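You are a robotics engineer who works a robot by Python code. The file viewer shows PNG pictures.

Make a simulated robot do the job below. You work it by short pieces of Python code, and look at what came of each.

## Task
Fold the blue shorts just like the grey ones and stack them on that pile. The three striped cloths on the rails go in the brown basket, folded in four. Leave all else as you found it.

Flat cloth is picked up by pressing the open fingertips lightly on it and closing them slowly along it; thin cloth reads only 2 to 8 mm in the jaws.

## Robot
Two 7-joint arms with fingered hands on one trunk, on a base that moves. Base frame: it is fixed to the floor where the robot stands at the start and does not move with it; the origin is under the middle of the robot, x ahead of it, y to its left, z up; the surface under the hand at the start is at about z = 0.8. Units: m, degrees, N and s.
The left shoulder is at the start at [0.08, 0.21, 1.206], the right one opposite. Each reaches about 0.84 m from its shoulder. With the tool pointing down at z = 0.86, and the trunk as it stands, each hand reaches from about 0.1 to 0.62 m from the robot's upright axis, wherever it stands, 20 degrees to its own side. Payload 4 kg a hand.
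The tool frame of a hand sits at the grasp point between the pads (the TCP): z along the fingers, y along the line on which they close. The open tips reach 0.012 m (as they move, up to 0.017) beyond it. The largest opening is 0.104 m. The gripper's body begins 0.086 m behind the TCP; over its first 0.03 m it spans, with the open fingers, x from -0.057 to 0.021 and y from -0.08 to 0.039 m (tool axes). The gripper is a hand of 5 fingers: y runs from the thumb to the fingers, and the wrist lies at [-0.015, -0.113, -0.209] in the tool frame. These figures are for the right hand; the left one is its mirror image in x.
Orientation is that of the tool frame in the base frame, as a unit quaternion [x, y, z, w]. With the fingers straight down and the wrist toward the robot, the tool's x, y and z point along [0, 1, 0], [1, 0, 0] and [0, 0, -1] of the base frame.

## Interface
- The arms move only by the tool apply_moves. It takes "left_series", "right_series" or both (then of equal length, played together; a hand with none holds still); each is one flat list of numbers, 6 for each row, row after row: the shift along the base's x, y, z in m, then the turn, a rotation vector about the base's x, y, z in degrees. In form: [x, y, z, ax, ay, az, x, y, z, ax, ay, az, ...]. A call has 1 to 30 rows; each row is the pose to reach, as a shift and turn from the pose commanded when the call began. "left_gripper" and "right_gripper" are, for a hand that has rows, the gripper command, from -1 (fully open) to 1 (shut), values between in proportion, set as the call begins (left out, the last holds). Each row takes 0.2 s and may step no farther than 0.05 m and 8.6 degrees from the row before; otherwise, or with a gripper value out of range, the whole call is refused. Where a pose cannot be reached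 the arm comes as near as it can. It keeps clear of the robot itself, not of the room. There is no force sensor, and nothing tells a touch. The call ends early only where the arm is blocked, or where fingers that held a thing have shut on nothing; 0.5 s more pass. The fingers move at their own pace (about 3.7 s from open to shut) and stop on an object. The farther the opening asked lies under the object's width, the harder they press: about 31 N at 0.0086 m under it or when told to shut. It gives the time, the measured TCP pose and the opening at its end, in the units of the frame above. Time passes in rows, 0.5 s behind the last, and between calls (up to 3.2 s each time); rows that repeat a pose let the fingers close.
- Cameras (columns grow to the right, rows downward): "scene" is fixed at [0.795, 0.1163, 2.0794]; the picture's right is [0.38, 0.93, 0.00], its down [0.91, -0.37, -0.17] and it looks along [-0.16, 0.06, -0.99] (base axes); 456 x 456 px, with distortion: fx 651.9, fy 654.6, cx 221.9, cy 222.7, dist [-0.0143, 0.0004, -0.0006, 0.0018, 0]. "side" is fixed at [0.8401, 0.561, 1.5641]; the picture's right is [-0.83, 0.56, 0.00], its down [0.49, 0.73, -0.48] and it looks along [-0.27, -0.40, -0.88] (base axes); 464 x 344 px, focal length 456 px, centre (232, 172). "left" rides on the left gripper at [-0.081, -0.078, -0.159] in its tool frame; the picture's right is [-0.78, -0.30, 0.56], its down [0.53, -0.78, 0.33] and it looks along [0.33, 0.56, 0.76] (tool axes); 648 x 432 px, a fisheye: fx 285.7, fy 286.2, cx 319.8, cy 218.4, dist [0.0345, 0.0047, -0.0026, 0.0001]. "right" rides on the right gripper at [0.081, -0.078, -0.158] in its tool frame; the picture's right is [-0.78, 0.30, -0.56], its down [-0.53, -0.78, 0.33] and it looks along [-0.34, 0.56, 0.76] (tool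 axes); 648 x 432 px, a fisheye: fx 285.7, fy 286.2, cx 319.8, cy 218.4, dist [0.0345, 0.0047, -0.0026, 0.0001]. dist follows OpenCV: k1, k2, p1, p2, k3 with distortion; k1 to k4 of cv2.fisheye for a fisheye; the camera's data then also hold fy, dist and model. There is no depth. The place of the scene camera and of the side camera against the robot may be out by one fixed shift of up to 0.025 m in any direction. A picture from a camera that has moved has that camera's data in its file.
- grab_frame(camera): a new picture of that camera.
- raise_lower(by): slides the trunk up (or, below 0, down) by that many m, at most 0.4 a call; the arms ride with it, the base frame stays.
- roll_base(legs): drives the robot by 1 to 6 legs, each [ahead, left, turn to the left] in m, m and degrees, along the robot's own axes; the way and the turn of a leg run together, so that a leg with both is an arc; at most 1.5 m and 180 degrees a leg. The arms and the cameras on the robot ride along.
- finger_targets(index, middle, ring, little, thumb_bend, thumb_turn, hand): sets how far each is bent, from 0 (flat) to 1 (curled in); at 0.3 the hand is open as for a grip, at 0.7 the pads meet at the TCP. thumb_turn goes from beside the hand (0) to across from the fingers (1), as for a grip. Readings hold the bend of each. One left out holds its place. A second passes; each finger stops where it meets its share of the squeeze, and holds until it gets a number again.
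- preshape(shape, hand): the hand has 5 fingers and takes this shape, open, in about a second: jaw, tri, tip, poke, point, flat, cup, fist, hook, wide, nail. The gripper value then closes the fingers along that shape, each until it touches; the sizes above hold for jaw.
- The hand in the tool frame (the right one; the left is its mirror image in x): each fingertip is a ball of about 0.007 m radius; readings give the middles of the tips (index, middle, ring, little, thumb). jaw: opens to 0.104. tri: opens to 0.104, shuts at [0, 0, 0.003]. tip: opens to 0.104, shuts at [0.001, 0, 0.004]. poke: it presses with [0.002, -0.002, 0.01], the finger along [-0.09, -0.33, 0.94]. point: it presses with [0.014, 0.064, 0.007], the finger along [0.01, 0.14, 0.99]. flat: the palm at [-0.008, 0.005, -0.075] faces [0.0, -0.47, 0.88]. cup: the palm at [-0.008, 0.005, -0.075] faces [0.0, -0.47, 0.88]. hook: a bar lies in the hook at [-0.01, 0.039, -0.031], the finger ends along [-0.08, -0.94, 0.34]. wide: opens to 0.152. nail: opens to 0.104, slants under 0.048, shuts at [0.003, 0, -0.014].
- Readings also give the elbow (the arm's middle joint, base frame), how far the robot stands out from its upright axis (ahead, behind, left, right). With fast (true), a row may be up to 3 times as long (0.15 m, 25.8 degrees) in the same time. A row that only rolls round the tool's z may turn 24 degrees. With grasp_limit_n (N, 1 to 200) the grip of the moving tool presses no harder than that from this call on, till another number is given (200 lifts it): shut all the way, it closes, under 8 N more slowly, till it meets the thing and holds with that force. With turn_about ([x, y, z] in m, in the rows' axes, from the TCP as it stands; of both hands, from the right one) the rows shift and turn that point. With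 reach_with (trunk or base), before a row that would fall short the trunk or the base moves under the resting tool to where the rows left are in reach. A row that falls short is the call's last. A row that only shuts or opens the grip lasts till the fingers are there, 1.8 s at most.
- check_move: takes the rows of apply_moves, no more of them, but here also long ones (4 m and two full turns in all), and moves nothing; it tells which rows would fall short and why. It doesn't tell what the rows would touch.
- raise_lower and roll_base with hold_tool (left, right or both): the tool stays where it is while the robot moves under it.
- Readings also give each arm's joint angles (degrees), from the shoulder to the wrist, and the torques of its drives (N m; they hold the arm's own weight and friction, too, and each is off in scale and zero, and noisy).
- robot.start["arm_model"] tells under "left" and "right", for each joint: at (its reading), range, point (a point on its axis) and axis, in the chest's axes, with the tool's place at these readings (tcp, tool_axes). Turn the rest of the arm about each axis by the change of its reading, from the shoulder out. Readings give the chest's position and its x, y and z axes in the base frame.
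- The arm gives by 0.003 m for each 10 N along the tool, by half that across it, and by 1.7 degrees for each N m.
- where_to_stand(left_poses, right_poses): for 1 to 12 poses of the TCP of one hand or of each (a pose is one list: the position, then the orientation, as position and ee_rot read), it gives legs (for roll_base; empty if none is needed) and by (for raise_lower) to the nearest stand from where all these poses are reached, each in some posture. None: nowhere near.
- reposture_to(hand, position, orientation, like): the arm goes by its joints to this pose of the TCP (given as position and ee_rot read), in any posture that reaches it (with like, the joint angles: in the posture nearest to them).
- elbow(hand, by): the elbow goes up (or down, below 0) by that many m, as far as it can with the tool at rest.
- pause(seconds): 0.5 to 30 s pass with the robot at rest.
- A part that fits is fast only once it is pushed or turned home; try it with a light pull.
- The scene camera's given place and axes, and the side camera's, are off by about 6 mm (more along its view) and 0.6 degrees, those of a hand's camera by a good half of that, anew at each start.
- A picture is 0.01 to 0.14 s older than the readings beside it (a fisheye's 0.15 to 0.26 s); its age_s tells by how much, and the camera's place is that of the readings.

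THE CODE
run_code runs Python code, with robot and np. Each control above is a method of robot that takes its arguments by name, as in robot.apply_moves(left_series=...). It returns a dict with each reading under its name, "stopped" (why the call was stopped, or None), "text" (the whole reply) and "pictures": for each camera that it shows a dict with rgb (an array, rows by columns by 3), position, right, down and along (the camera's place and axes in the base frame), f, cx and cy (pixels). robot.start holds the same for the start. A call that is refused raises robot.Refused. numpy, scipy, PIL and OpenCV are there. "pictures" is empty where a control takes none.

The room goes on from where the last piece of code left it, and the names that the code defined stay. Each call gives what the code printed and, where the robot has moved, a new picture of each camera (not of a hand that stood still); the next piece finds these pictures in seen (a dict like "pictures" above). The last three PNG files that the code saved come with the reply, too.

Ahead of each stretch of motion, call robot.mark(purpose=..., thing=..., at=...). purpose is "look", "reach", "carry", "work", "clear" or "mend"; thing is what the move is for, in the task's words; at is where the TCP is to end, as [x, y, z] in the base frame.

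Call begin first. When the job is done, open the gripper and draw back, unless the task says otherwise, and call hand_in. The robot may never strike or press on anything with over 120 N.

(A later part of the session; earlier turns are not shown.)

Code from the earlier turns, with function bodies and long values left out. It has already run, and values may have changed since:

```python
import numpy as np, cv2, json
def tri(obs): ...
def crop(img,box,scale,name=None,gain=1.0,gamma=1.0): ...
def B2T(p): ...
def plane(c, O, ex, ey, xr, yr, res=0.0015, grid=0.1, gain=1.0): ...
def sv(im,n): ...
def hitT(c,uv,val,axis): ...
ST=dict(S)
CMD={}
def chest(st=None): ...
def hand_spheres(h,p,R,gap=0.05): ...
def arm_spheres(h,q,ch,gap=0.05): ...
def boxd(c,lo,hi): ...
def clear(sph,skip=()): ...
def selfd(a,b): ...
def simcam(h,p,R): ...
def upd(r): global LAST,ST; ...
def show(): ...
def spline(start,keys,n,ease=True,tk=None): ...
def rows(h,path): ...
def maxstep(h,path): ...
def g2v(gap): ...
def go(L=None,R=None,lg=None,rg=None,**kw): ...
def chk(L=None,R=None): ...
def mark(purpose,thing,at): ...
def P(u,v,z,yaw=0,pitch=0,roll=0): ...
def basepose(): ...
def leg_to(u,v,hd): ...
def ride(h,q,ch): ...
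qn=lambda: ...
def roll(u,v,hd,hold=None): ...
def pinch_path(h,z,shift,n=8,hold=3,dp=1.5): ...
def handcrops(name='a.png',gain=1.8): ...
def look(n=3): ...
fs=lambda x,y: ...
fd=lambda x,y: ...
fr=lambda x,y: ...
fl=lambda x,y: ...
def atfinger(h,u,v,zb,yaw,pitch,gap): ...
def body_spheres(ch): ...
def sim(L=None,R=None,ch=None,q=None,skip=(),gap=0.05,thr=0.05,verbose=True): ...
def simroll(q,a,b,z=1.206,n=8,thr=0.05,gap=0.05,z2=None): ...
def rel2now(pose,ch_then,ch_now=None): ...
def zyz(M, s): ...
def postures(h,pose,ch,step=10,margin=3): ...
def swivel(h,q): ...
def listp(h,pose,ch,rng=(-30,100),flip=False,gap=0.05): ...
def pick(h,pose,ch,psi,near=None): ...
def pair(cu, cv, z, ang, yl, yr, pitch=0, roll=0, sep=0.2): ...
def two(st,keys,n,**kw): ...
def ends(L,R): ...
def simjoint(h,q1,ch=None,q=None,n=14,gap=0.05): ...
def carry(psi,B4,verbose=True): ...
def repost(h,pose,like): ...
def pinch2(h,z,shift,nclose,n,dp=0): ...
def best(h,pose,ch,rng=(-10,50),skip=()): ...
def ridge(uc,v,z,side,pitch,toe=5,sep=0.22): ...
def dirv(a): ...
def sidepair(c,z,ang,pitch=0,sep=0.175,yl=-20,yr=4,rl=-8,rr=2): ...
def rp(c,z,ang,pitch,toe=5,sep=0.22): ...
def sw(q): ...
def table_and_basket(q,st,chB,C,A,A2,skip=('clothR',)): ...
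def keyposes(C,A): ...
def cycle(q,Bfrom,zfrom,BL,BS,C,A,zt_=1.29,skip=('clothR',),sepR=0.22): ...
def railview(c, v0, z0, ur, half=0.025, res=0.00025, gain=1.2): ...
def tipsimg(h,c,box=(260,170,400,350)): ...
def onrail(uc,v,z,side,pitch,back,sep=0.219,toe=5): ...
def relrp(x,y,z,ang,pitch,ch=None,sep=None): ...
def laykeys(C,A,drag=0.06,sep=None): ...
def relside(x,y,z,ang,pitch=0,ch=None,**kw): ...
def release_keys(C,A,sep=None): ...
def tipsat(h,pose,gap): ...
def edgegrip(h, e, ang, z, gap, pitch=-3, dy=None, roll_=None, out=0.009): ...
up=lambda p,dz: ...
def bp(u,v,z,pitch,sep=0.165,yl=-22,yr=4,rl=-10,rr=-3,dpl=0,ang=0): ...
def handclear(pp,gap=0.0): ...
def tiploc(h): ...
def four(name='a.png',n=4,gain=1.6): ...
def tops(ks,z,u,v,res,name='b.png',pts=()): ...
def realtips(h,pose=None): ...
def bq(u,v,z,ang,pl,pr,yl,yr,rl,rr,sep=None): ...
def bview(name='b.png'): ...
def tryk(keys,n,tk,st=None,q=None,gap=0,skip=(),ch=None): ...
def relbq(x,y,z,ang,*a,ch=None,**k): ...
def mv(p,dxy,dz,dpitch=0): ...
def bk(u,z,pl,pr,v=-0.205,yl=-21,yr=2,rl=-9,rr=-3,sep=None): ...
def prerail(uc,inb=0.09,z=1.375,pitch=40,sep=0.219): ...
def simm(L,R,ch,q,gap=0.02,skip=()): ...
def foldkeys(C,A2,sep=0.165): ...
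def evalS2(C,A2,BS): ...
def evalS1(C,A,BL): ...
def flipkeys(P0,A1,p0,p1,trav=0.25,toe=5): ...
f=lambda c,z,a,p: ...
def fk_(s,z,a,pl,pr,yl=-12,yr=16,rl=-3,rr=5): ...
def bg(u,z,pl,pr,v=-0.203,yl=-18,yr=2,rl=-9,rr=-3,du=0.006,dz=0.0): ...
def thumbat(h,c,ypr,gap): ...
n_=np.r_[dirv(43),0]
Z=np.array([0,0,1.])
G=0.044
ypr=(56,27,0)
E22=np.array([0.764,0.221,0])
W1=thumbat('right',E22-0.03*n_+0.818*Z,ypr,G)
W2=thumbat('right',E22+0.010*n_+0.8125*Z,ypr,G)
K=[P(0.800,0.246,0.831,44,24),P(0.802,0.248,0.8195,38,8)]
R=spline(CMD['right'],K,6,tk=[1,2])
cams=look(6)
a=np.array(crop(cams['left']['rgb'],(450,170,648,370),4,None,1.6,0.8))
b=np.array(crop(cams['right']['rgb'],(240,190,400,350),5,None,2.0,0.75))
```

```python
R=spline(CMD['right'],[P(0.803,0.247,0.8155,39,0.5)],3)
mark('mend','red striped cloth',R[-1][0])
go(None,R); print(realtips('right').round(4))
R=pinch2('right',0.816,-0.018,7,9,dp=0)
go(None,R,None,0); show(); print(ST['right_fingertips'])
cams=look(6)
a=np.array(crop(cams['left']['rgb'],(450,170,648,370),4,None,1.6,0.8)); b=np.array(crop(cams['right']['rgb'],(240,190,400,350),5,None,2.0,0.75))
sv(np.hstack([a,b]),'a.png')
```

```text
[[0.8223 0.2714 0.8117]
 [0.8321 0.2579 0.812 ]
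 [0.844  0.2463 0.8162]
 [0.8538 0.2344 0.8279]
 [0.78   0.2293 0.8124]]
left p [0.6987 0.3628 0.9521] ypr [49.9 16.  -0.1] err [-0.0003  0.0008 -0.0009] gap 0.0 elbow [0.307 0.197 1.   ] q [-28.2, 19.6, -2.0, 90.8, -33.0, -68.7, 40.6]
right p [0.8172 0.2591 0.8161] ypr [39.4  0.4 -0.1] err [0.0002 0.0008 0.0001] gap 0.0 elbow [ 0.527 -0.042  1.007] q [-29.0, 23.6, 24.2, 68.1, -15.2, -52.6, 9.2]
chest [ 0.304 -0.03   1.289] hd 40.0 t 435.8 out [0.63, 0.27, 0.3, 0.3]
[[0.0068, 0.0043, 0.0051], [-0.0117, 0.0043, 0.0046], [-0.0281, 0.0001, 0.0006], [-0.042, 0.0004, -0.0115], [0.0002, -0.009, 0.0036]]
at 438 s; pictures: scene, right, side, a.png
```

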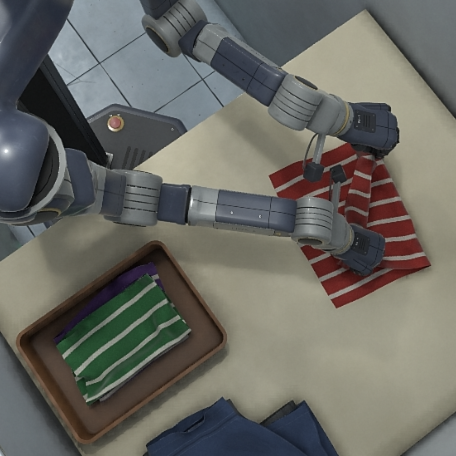

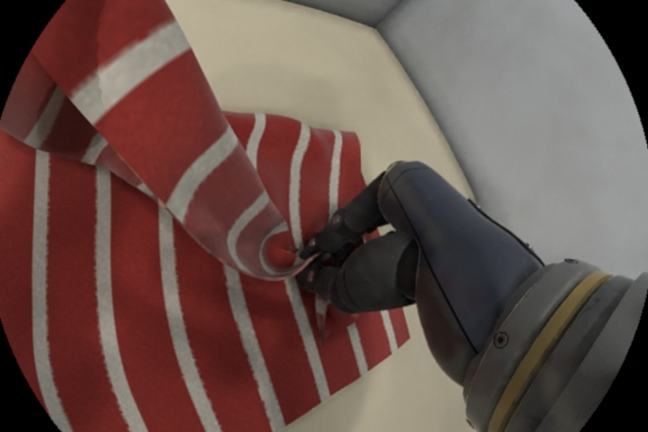

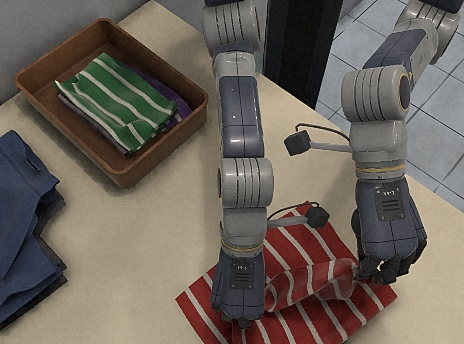

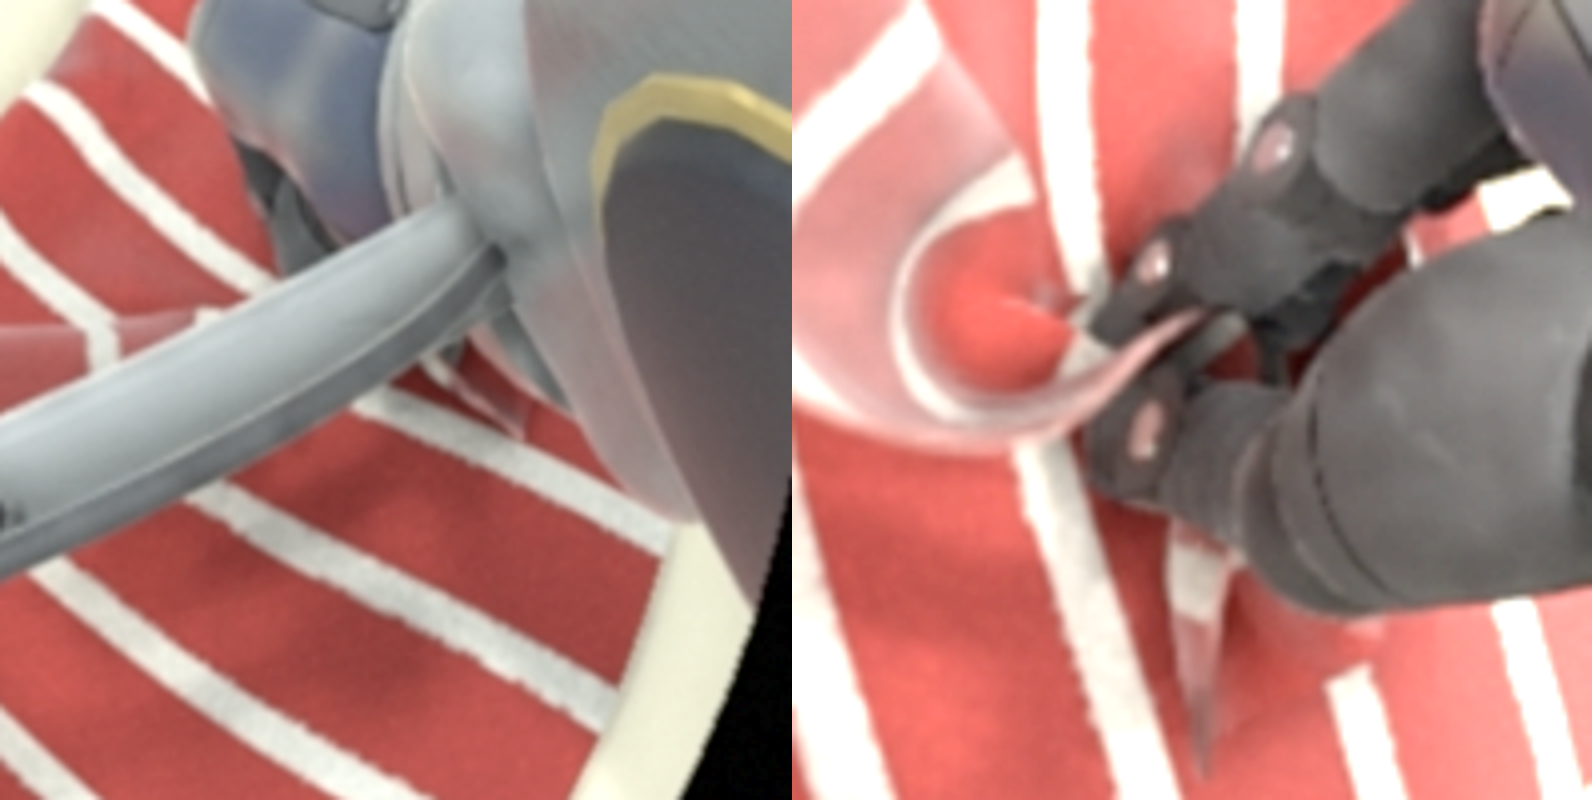

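```python
K=[(P(0.688,0.375,0.957,56,16),P(0.828,0.295,0.89,55,8)),(P(0.660,0.412,0.972,73,16),P(0.859,0.382,0.975,82,16))]
L,R,q=tryk(K,12,[1,2.3],gap=0)
print([round(float(np.linalg.norm(a[0]-b[0])),3) for a,b in zip(L,R)])
chk(L,R)
mark('mend','red striped cloth',R[-1][0])
go(L,R); show(); print(ST['left_fingertips'],ST['right_fingertips'])
cams=look(4)
tops(['scene','side','left','right'],0.804,(0.95,0.52),(0.48,0.08),0.0009)
```

```text
(np.float64(0.01), np.float64(3.9)) (np.float64(0.0274), np.float64(6.5))
ikerr {'left': 0, 'right': 0} j6 {'left': 82, 'right': 61} self (-0.019, 'cam', 'cam', 7) body (0.166, 'elbow', 'col', 'left', 0)
  near {}
   left [-29.  25.   1.  88. -45. -83.  54.] elbow [0.333 0.2   1.008]
   right [-14.  49.  18.  52.  24. -61. -50.] elbow [0.62  0.034 1.078]
[0.204, 0.199, 0.192, 0.184, 0.177, 0.173, 0.174, 0.179, 0.186, 0.192, 0.197, 0.201]
check: every row is in reach
left p [0.6605 0.413  0.9717] ypr [72.8 15.9  0.1] err [ 0.0005  0.001  -0.0003] gap 0.0 elbow [0.332 0.196 1.008] q [-30.5, 24.6, 3.0, 88.4, -45.7, -82.5, 53.7]
right p [0.8595 0.383  0.9742] ypr [82.2 16.1 -0.2] err [ 0.0005  0.001  -0.0008] gap 0.0 elbow [0.62  0.032 1.076] q [-13.2, 48.5, 17.2, 52.8, 25.1, -61.3, -49.8]
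chest [ 0.304 -0.03   1.289] hd 40.0 t 444.2 out [0.74, 0.27, 0.3, 0.29]
[[-0.0066, 0.0042, 0.0049], [0.0117, 0.0012, 0.0035], [0.0273, 0.0003, 0.001], [0.0433, 0.0008, -0.0115], [0.0023, -0.0041, 0.0024]] [[0.0064, 0.004, 0.0049], [-0.0066, 0.0057, 0.0049], [-0.0281, 0.0001, 0.0006], [-0.042, 0.0004, -0.0115], [0.0013, -0.0083, 0.0036]]
at 444 s; pictures: scene, right, left, side, b.png
```

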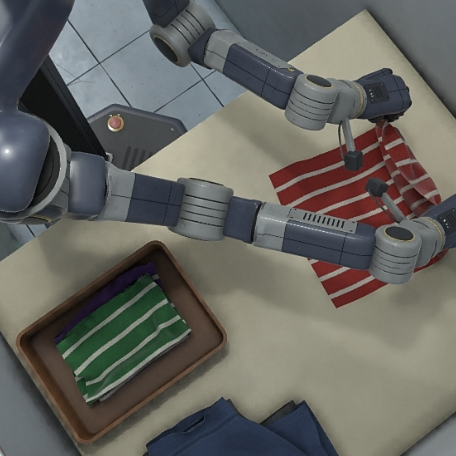

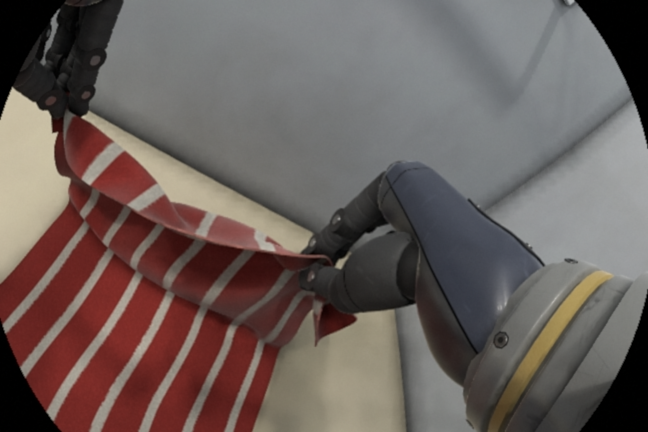

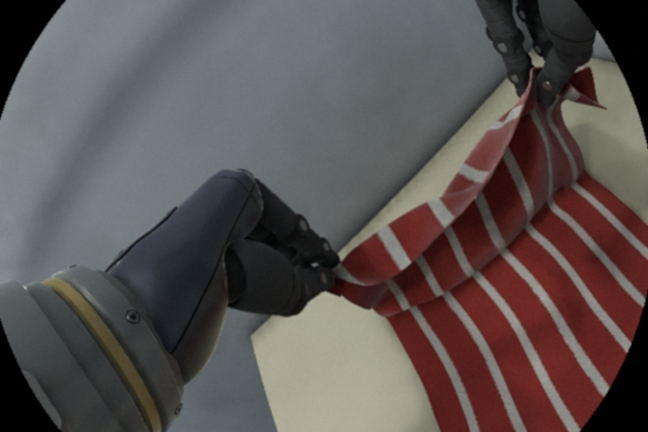

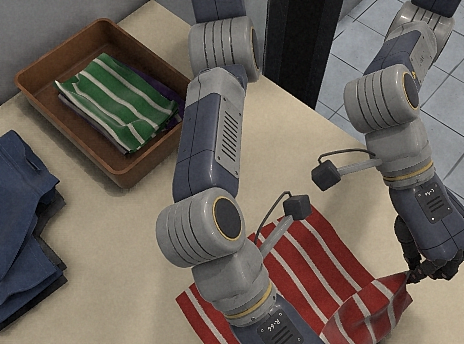

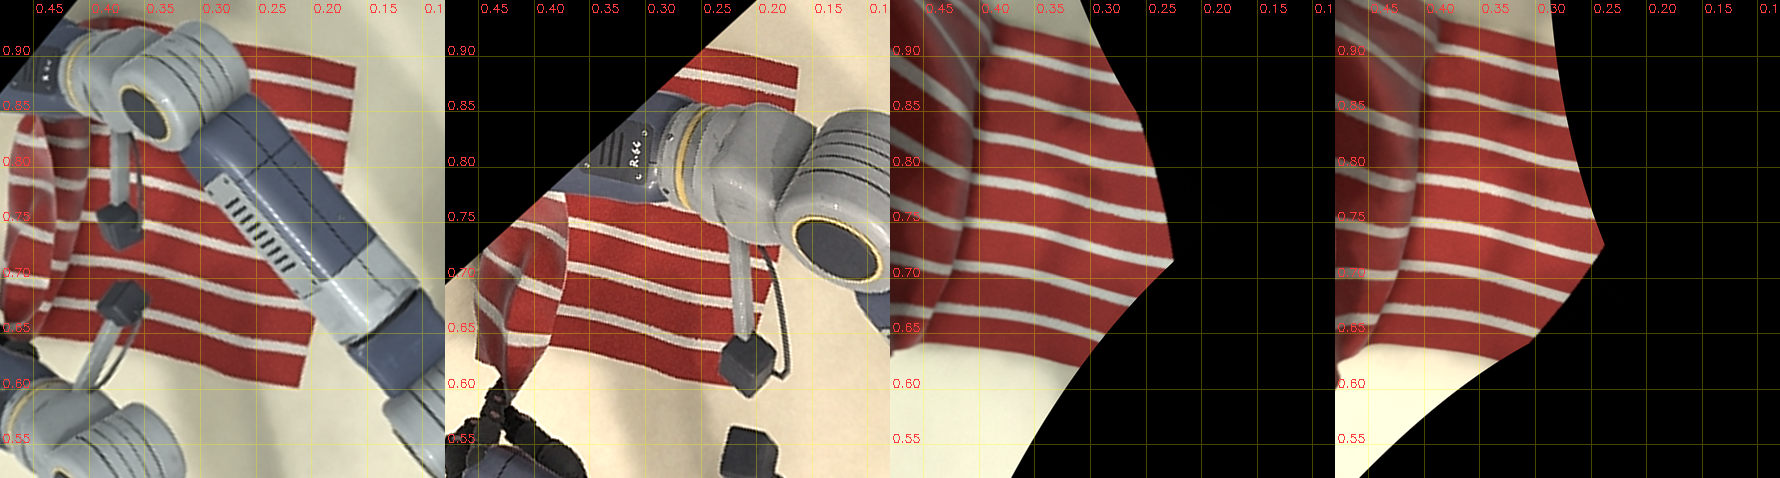

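```python
d8=dirv(80); FL=np.array([0.659,0.425]); FR=np.array([0.8625,0.395]); rL,rR=0.171,0.186
def arc(ph,k=1.0,pt=14):
    c,s=np.cos(np.radians(ph))*k,np.sin(np.radians(ph))*k
    a=FL-rL*c*d8; b=FR-rR*c*d8
    return P(a[0],a[1],0.815+rL*s,74,pt),P(b[0],b[1],0.815+rR*s,83,pt)
K=[arc(66,0.96),arc(45,0.96),arc(25,0.97,13),arc(7,0.99,12)]
L,R=two(CMD,K,14,tk=[1,2,3,4]); q,m=simm(L,R,chest(),qn(),0); print(m,maxstep('left',L),maxstep('right',R))
if m['self']>-0.004 and m['ik']<0.003:
    mark('mend','red striped cloth',R[-1][0])
    go(L,R); show(); print(ST['left_fingertips'],ST['right_fingertips'])
    cams=look(4)
    tops(['scene','side','left','right'],0.806,(0.95,0.52),(0.48,0.08),0.0009); four()
```

```text
{'ik': 0, 'j6': 91, 'self': 0.004, 'body': 0.133, 'obs': (0.063, 'r:bN:elbow'), 'j4': 54, 'jl': 23} (np.float64(0.0278), np.float64(0.6)) (np.float64(0.0312), np.float64(0.6))
left p [0.6308 0.2594 0.835 ] ypr [73.8 11.8 -0.1] err [ 0.001  -0.0001 -0.0006] gap 0.0 elbow [0.278 0.176 0.993] q [-47.0, 13.5, -4.8, 77.4, -47.7, -87.0, 86.5]
right p [0.8311 0.2162 0.8368] ypr [83.  12.1 -0. ] err [ 0.0003  0.0012 -0.0006] gap 0.0 elbow [ 0.554 -0.069  1.003] q [-7.4, 21.3, 23.1, 69.4, 36.2, -65.1, -67.8]
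chest [ 0.304 -0.031  1.29 ] hd 40.0 t 447.8 out [0.61, 0.27, 0.3, 0.33]
[[-0.0066, 0.0042, 0.0049], [0.0117, 0.0012, 0.0035], [0.0273, 0.0003, 0.001], [0.0433, 0.0008, -0.0115], [0.0023, -0.0041, 0.0024]] [[0.0064, 0.004, 0.0049], [-0.0066, 0.0057, 0.0049], [-0.0281, 0.0001, 0.0006], [-0.042, 0.0004, -0.0115], [0.0013, -0.0083, 0.0036]]
at 448 s; pictures: scene, right, left, side, b.png, a.png
```

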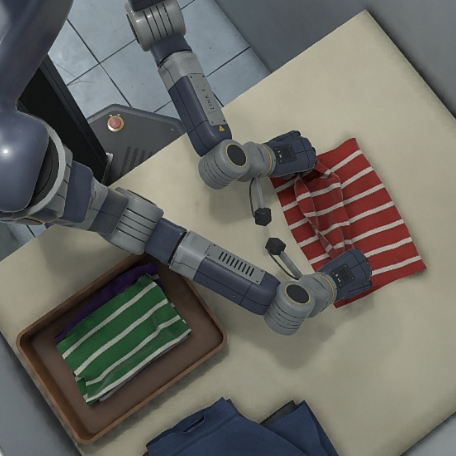

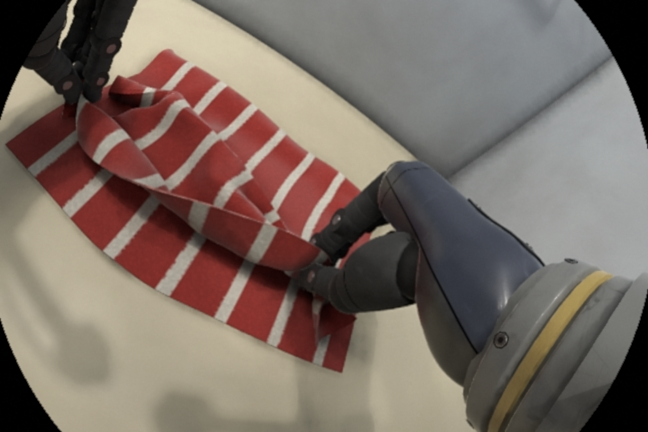

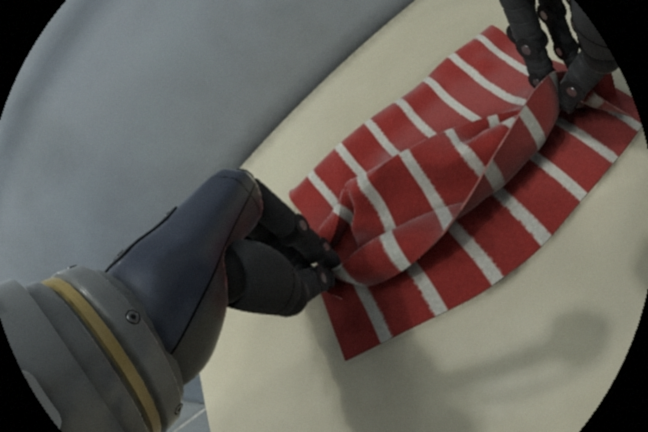

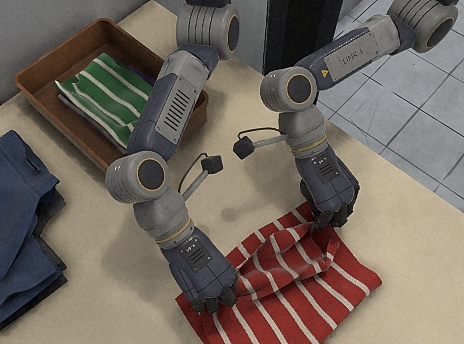

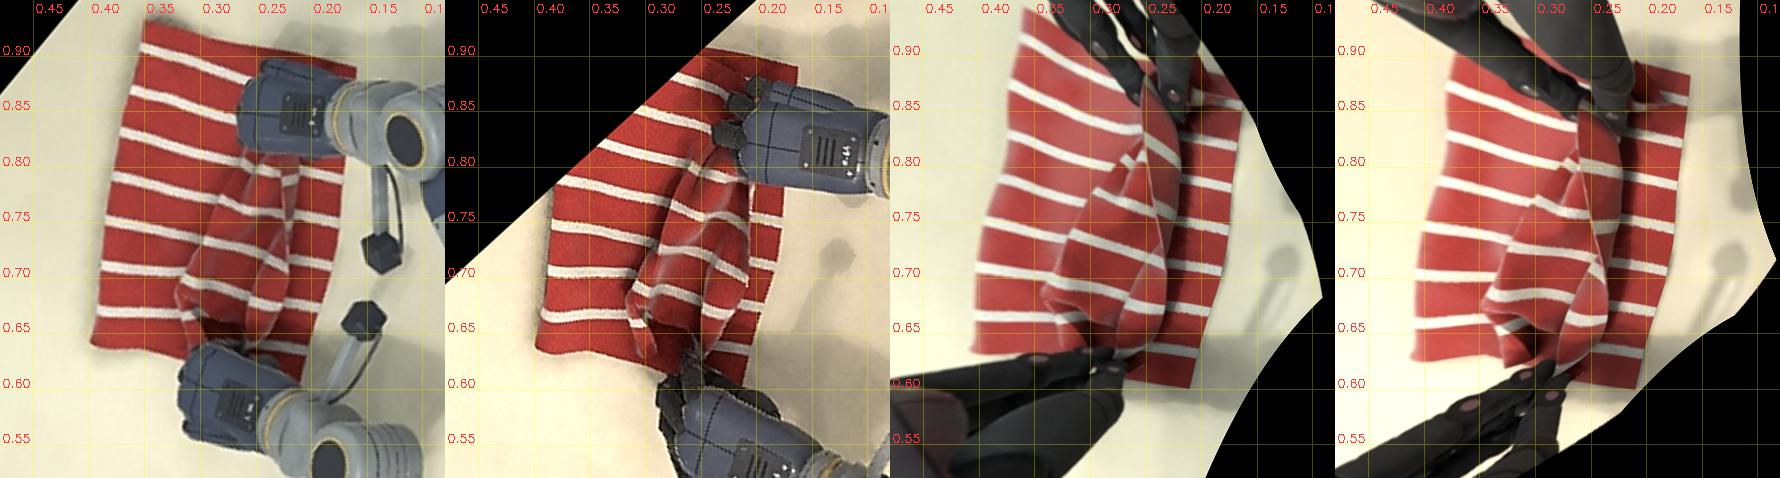

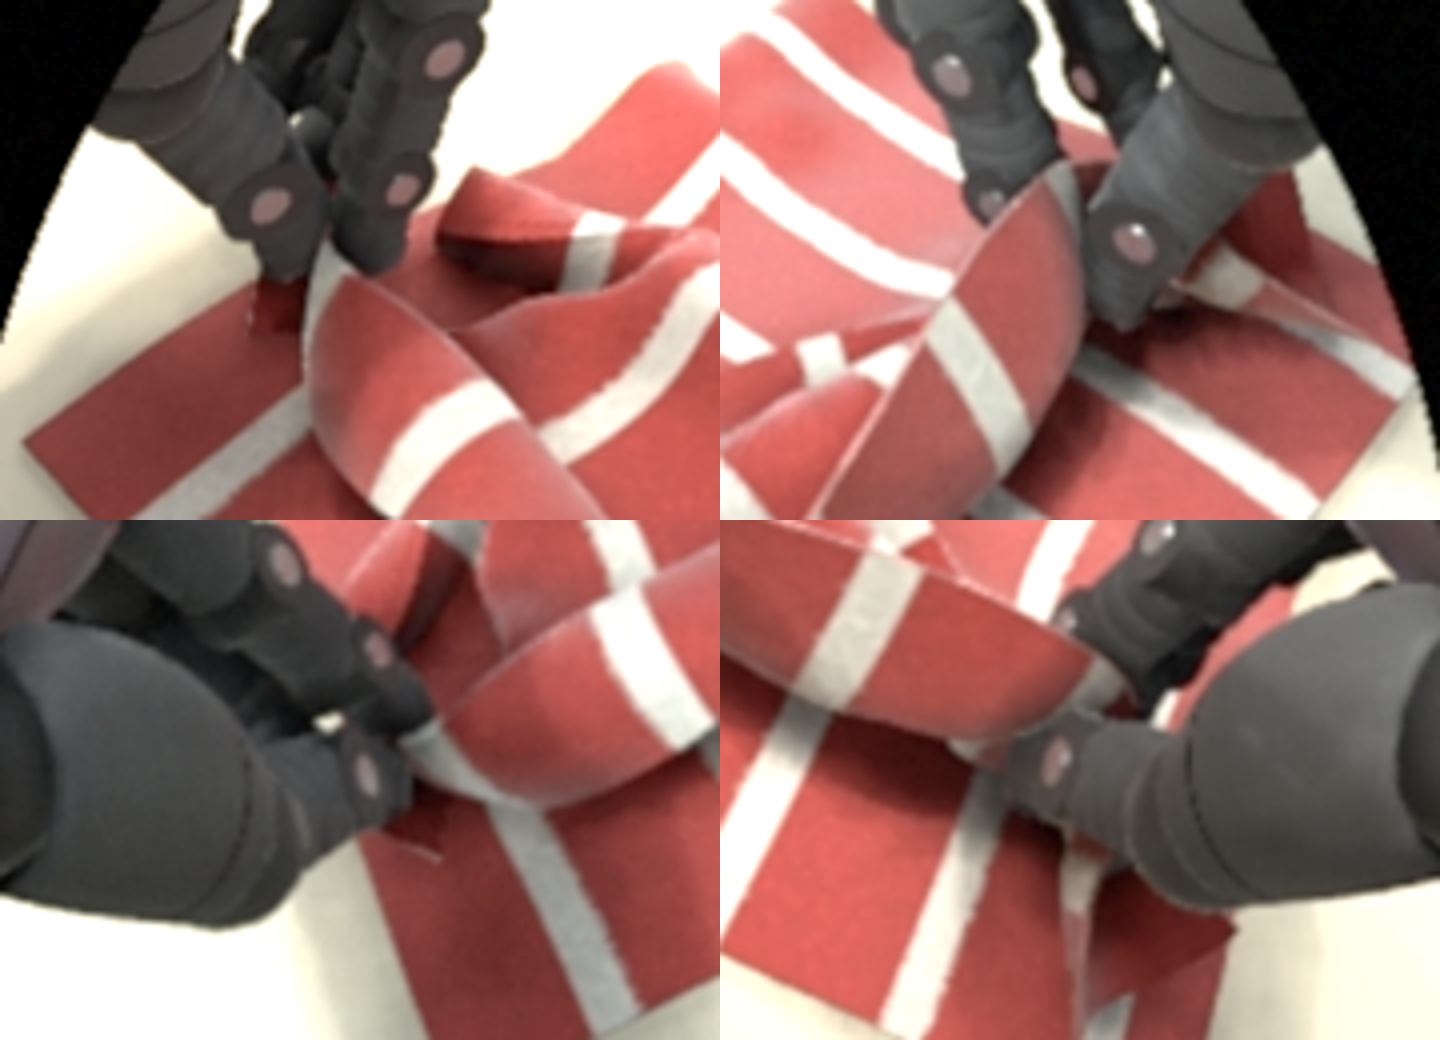

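```python
EL=np.array([0.627,0.223]); ER=np.array([0.829,0.205])
def tri_(f,pt=14,dx=0.0):
    a=EL+(0.214*f+dx)*d8; b=ER+(0.199*f+dx)*d8
    return P(a[0],a[1],0.822+0.200*f,74,pt),P(b[0],b[1],0.822+0.184*f,82,pt)
K=[tri_(0.5,14,0.01),tri_(1.0,17,0.008)]
L,R=two(CMD,K,12,tk=[0.8,2]); q,m=simm(L,R,chest(),qn(),0); print(m,maxstep('left',L),maxstep('right',R))
if m['self']>-0.004 and m['ik']<0.003:
    mark('mend','red striped cloth',R[-1][0])
    go(L,R); show(); print(ST['left_fingertips'],ST['right_fingertips'])
    cams=look(4)
    tops(['scene','side','left','right'],0.804,(0.95,0.52),(0.48,0.08),0.0009); four()
```

```text
{'ik': 0, 'j6': 87, 'self': 0.003, 'body': 0.135, 'obs': (0.066, 'r:bN:elbow'), 'j4': 46, 'jl': 27} (np.float64(0.0348), np.float64(0.7)) (np.float64(0.0343), np.float64(0.7))
left p [0.6665 0.4425 1.0214] ypr [74.  16.8 -0. ] err [ 0.0009  0.0009 -0.0006] gap 0.0 elbow [0.363 0.211 1.023] q [-27.1, 31.3, 3.1, 88.8, -45.0, -85.3, 47.2]
right p [0.8655 0.4104 1.005 ] ypr [82.2 16.7  0. ] err [ 0.0005  0.0015 -0.001 ] gap 0.0 elbow [0.633 0.049 1.101] q [-13.4, 54.8, 16.2, 47.1, 23.9, -60.4, -47.8]
chest [ 0.304 -0.03   1.29 ] hd 40.0 t 450.7 out [0.76, 0.27, 0.3, 0.29]
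[[-0.0066, 0.0042, 0.0049], [0.0117, 0.0012, 0.0035], [0.0273, 0.0003, 0.001], [0.0433, 0.0008, -0.0115], [0.0023, -0.0041, 0.0024]] [[0.0064, 0.004, 0.0049], [-0.0066, 0.0057, 0.0049], [-0.0281, 0.0001, 0.0006], [-0.042, 0.0004, -0.0115], [0.0013, -0.0083, 0.0036]]
at 451 s; pictures: scene, right, left, side, b.png, a.png
```

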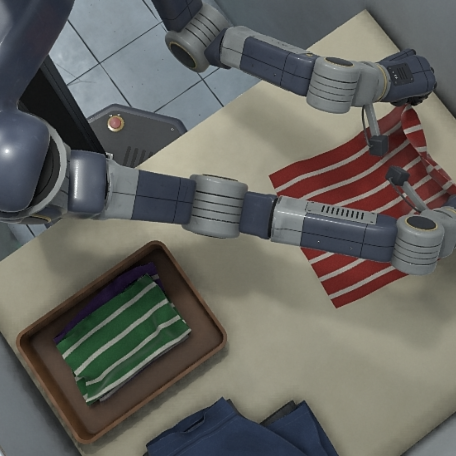

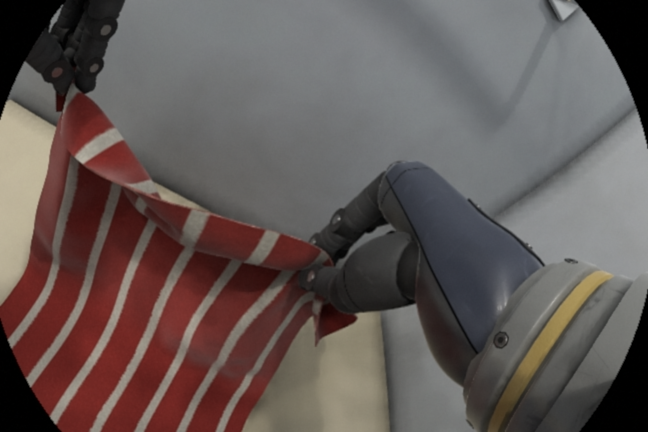

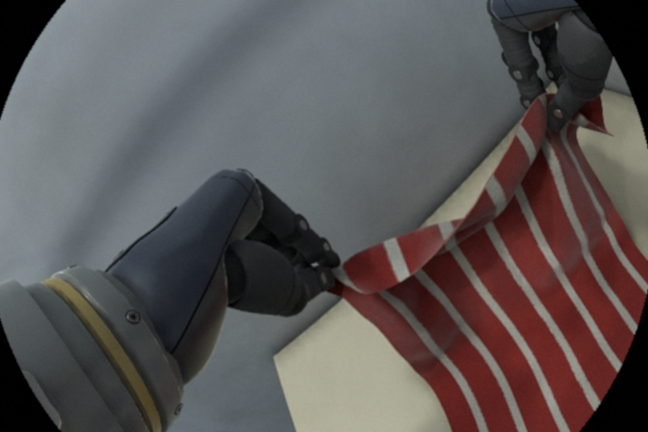

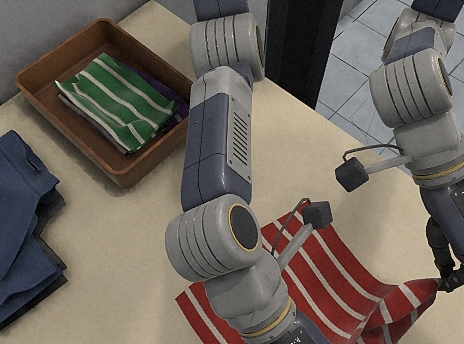

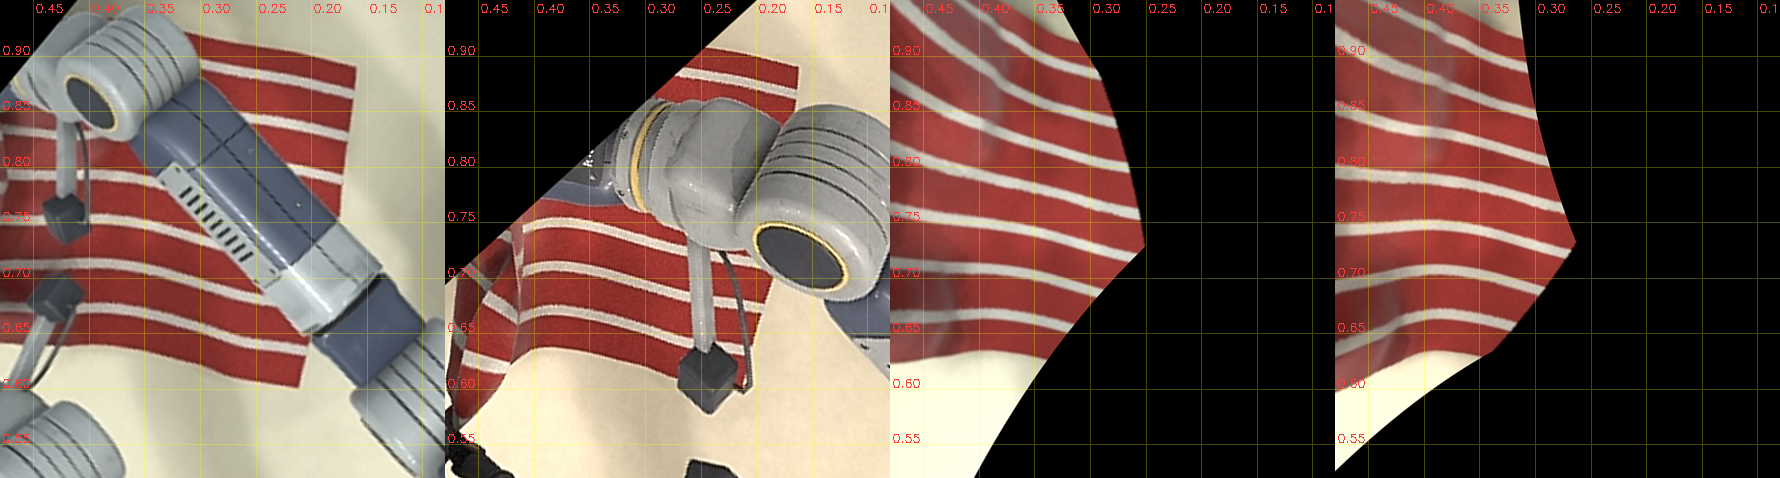

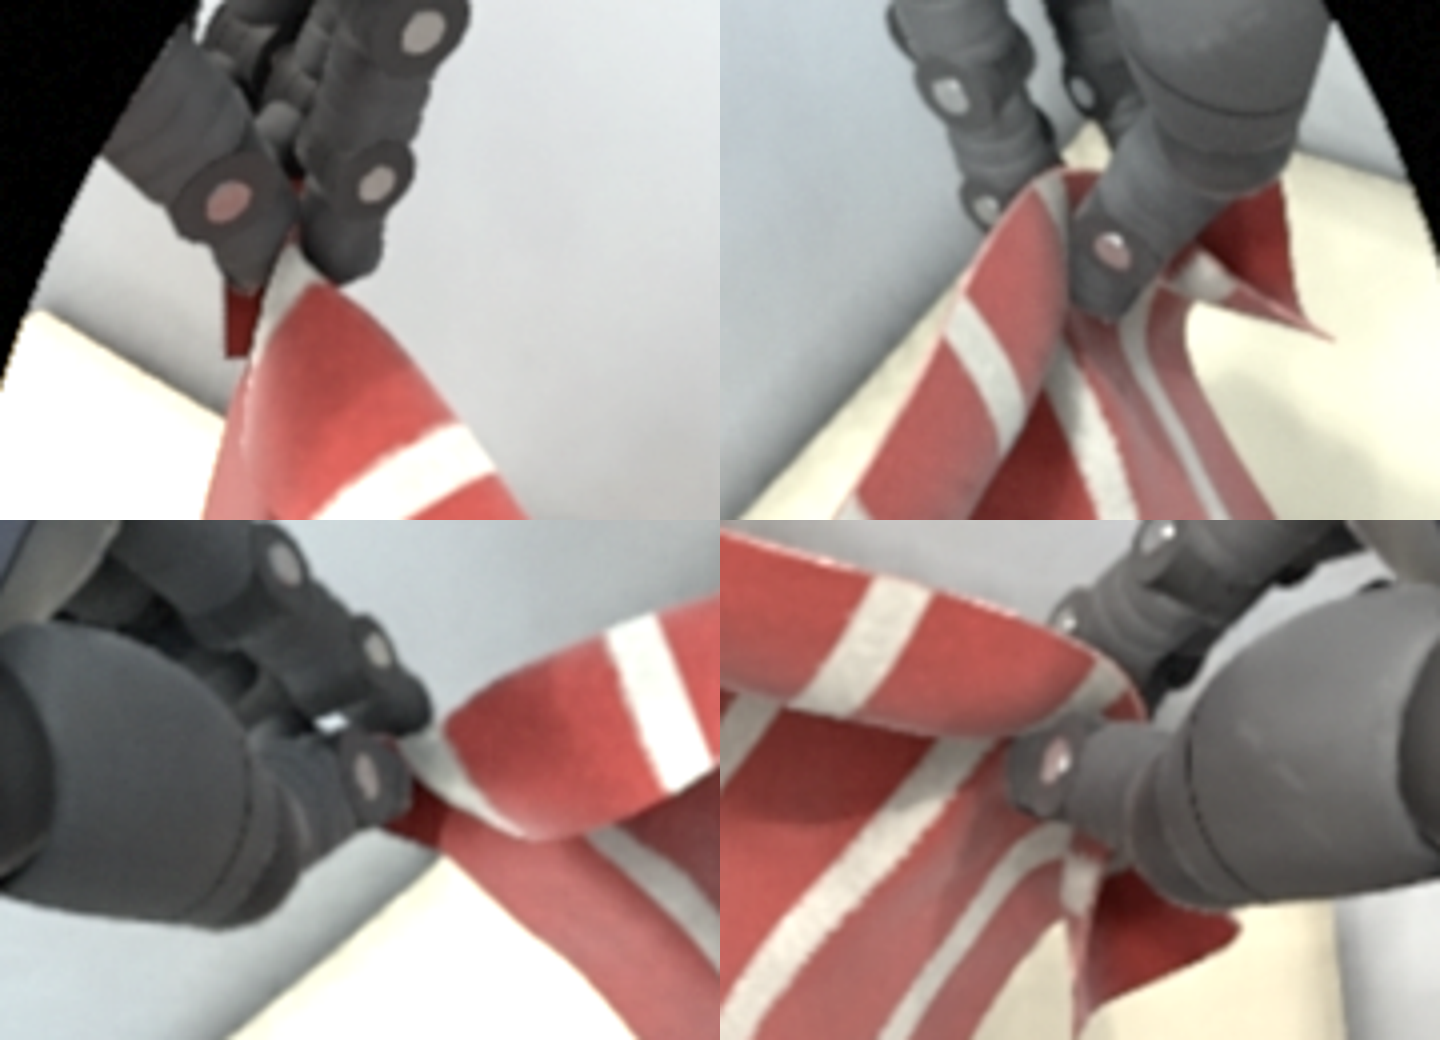

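```python
cams=look(6)
def vplane(k,p0,p1):
    e=np.array(p1[:2])-np.array(p0[:2]); e/=np.linalg.norm(e)
    return plane(cams[k],[p0[0],p0[1],0],[e[0],e[1],0],[0,0,1],(0.0,0.30),(1.05,0.78),0.0005,0.02,1.5)
a=vplane('right',(0.629,0.206),(0.668,0.4425)); b=vplane('left',(0.824,0.175),(0.8655,0.4104)); c=vplane('side',(0.603,0.21),(0.645,0.4425))
sv(np.hstack([a,b,c]),'a.png')
```

```text
at 451 s; pictures: a.png
```

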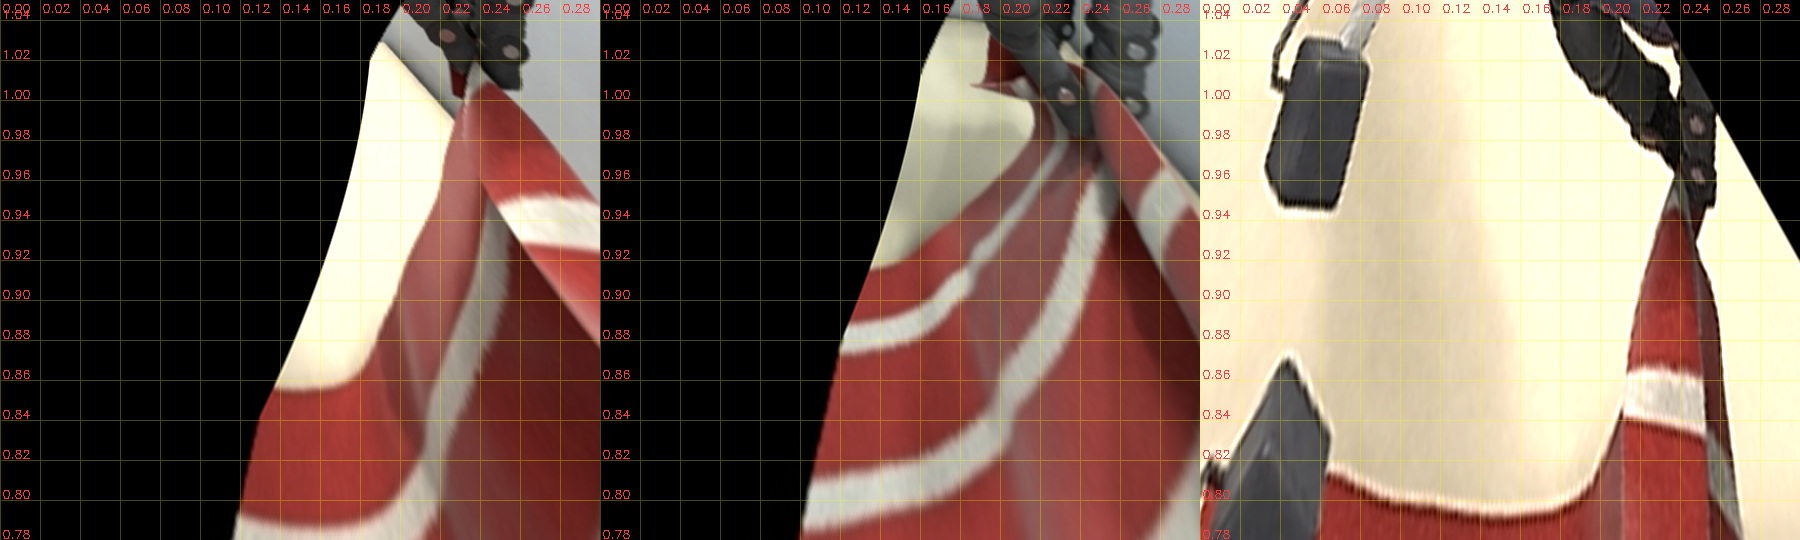

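```python
OL=np.array([0.6235,0.206]); OR=np.array([0.8245,0.174])
def sl(xl,xr,dz=0.0,pt=14):
    a=OL+xl*d8; b=OR+xr*d8
    return P(a[0],a[1],0.775+xl+dz,74,pt),P(b[0],b[1],0.76+xr+dz,82,pt)
K=[sl(0.218,0.218,-0.008,16),sl(0.135,0.142,-0.007,14),sl(0.05,0.064,0,12)]
L,R=two(CMD,K,16,tk=[0.6,2,3.4]); q,m=simm(L,R,chest(),qn(),0); print(m,maxstep('left',L),maxstep('right',R))
if m['self']>-0.004 and m['ik']<0.003:
    mark('mend','red striped cloth',R[-1][0])
    go(L,R); show(); print(ST['left_fingertips'],ST['right_fingertips'])
    cams=look(4)
    tops(['scene','side','left','right'],0.807,(0.95,0.52),(0.48,0.08),0.0009); four()
```

```text
{'ik': 0, 'j6': 86, 'self': 0.005, 'body': 0.134, 'obs': (0.067, 'r:bN:elbow'), 'j4': 47, 'jl': 28} (np.float64(0.0292), np.float64(0.5)) (np.float64(0.0265), np.float64(0.5))
left p [0.633  0.255  0.8244] ypr [73.8 11.9  0. ] err [ 0.0008 -0.0003 -0.0006] gap 0.0 elbow [0.28  0.176 0.993] q [-46.7, 14.0, -6.1, 74.7, -47.7, -86.4, 88.8]
right p [0.8361 0.2377 0.8227] ypr [82.1 11.8  0.1] err [ 0.0005  0.0007 -0.0013] gap 0.0 elbow [ 0.562 -0.058  1.008] q [-8.1, 24.1, 22.3, 63.2, 35.5, -60.5, -67.7]
chest [ 0.303 -0.031  1.289] hd 40.0 t 454.8 out [0.63, 0.27, 0.3, 0.31]
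[[-0.0066, 0.0042, 0.0049], [0.0117, 0.0012, 0.0035], [0.0273, 0.0003, 0.001], [0.0433, 0.0008, -0.0115], [0.0023, -0.0041, 0.0024]] [[0.0064, 0.004, 0.0049], [-0.0066, 0.0057, 0.0049], [-0.0281, 0.0001, 0.0006], [-0.042, 0.0004, -0.0115], [0.0013, -0.0083, 0.0036]]
at 455 s; pictures: scene, right, left, side, b.png, a.png
```

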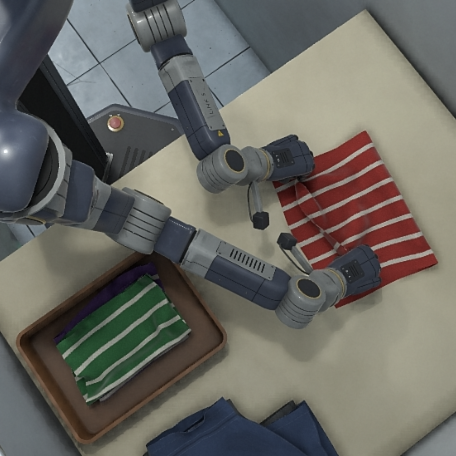

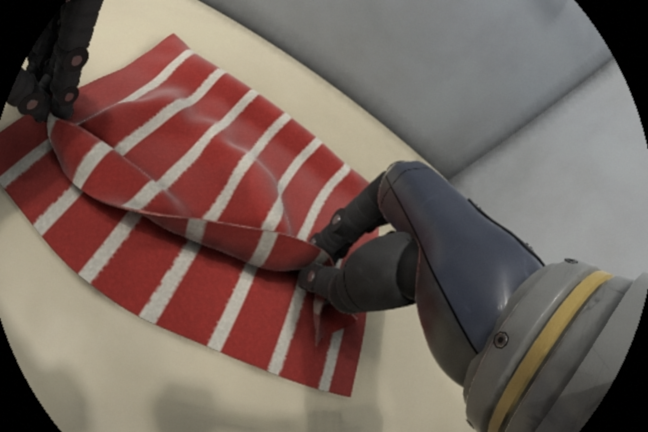

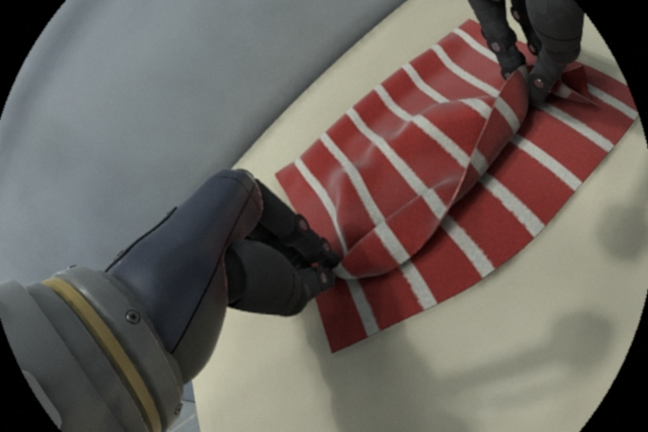

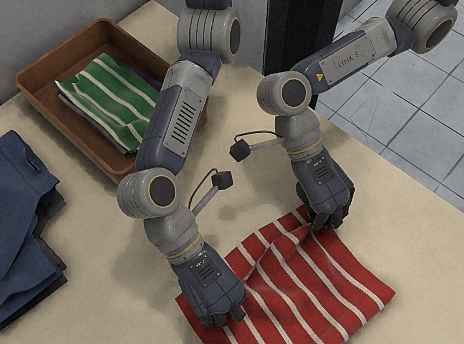

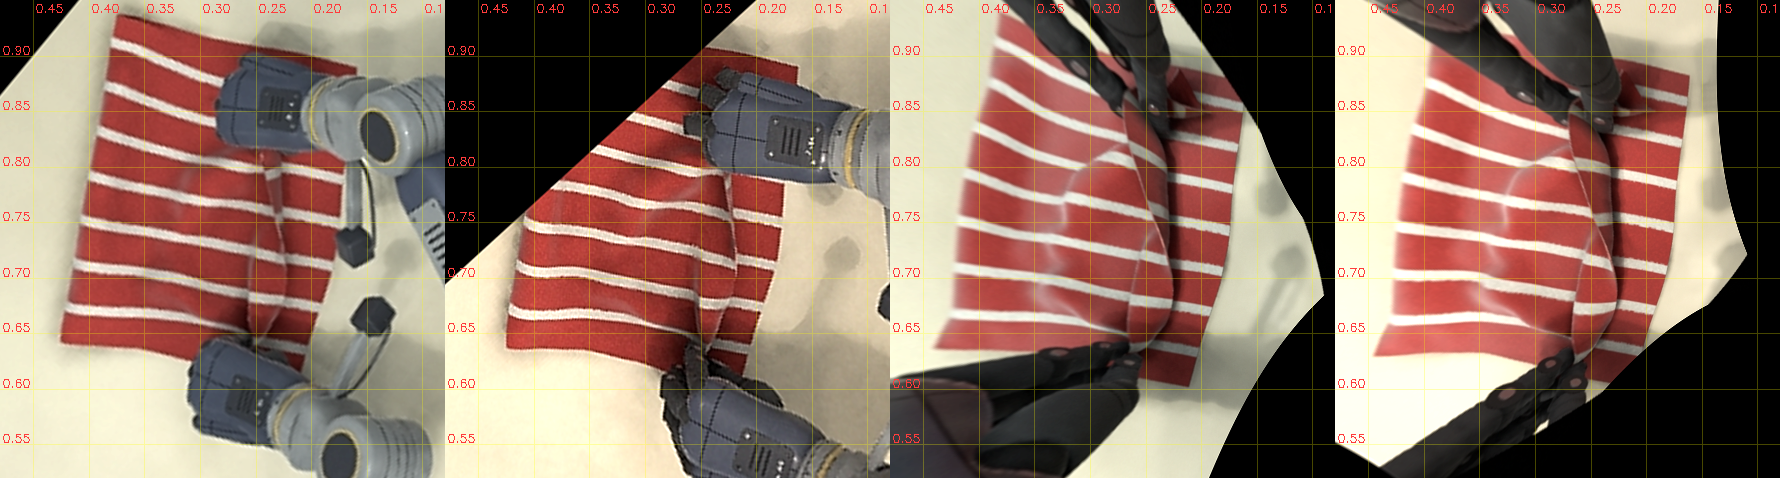

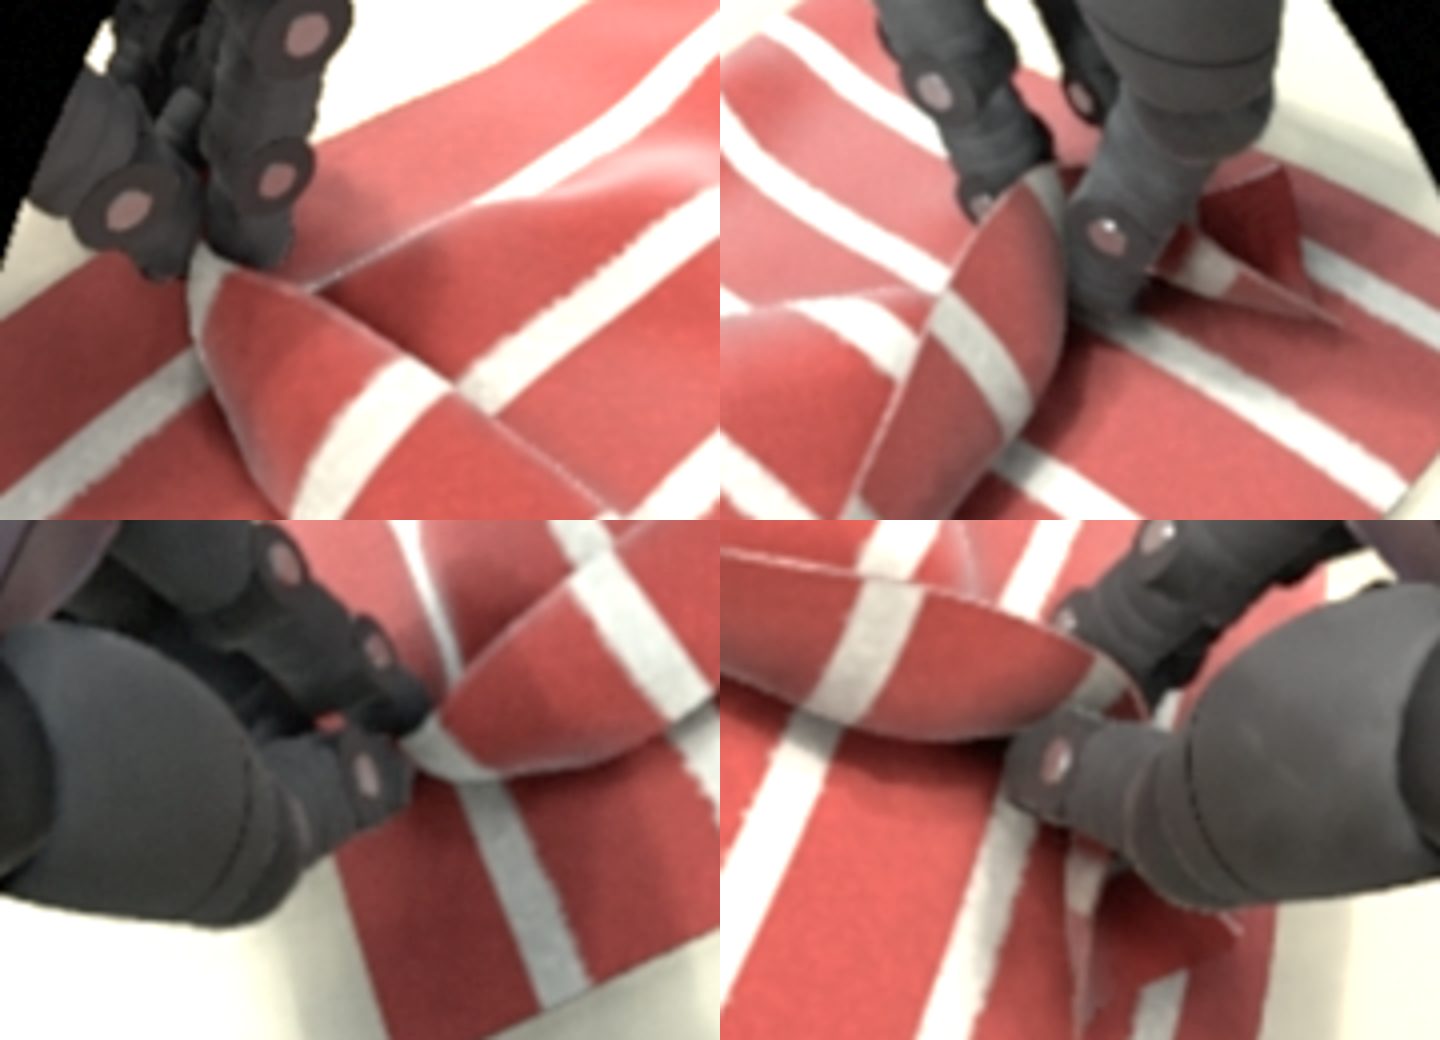

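```python
def at(xl,xr,z,pt):
    a=OL+xl*d8; b=OR+xr*d8
    return P(a[0],a[1],z,75,pt),P(b[0],b[1],z,82,pt)
K=[at(0.045,0.058,0.8225,9),at(0.018,0.026,0.8215,2),at(-0.015,-0.012,0.823,0),at(-0.03,-0.03,0.885,2)]
L,R=two(CMD,K,13,tk=[1.2,2.4,3.6,5]); q,m=simm(L,R,chest(),qn(),0.026); print(m,maxstep('left',L),maxstep('right',R))
if m['self']>-0.004 and m['ik']<0.003:
    mark('clear','red striped cloth',R[-1][0])
    go(L,R,0.026,0.026); show()
    cams=look(4)
    tops(['scene','side','left','right'],0.807,(0.95,0.52),(0.48,0.08),0.0009)
```

```text
{'ik': 0, 'j6': 104, 'self': -0.004, 'body': 0.133, 'obs': (0.061, 'r:bN:elbow'), 'j4': 63, 'jl': 10} (np.float64(0.0172), np.float64(3.4)) (np.float64(0.02), np.float64(3.4))
at 455 s; pictures: none, as the robot has not moved
```

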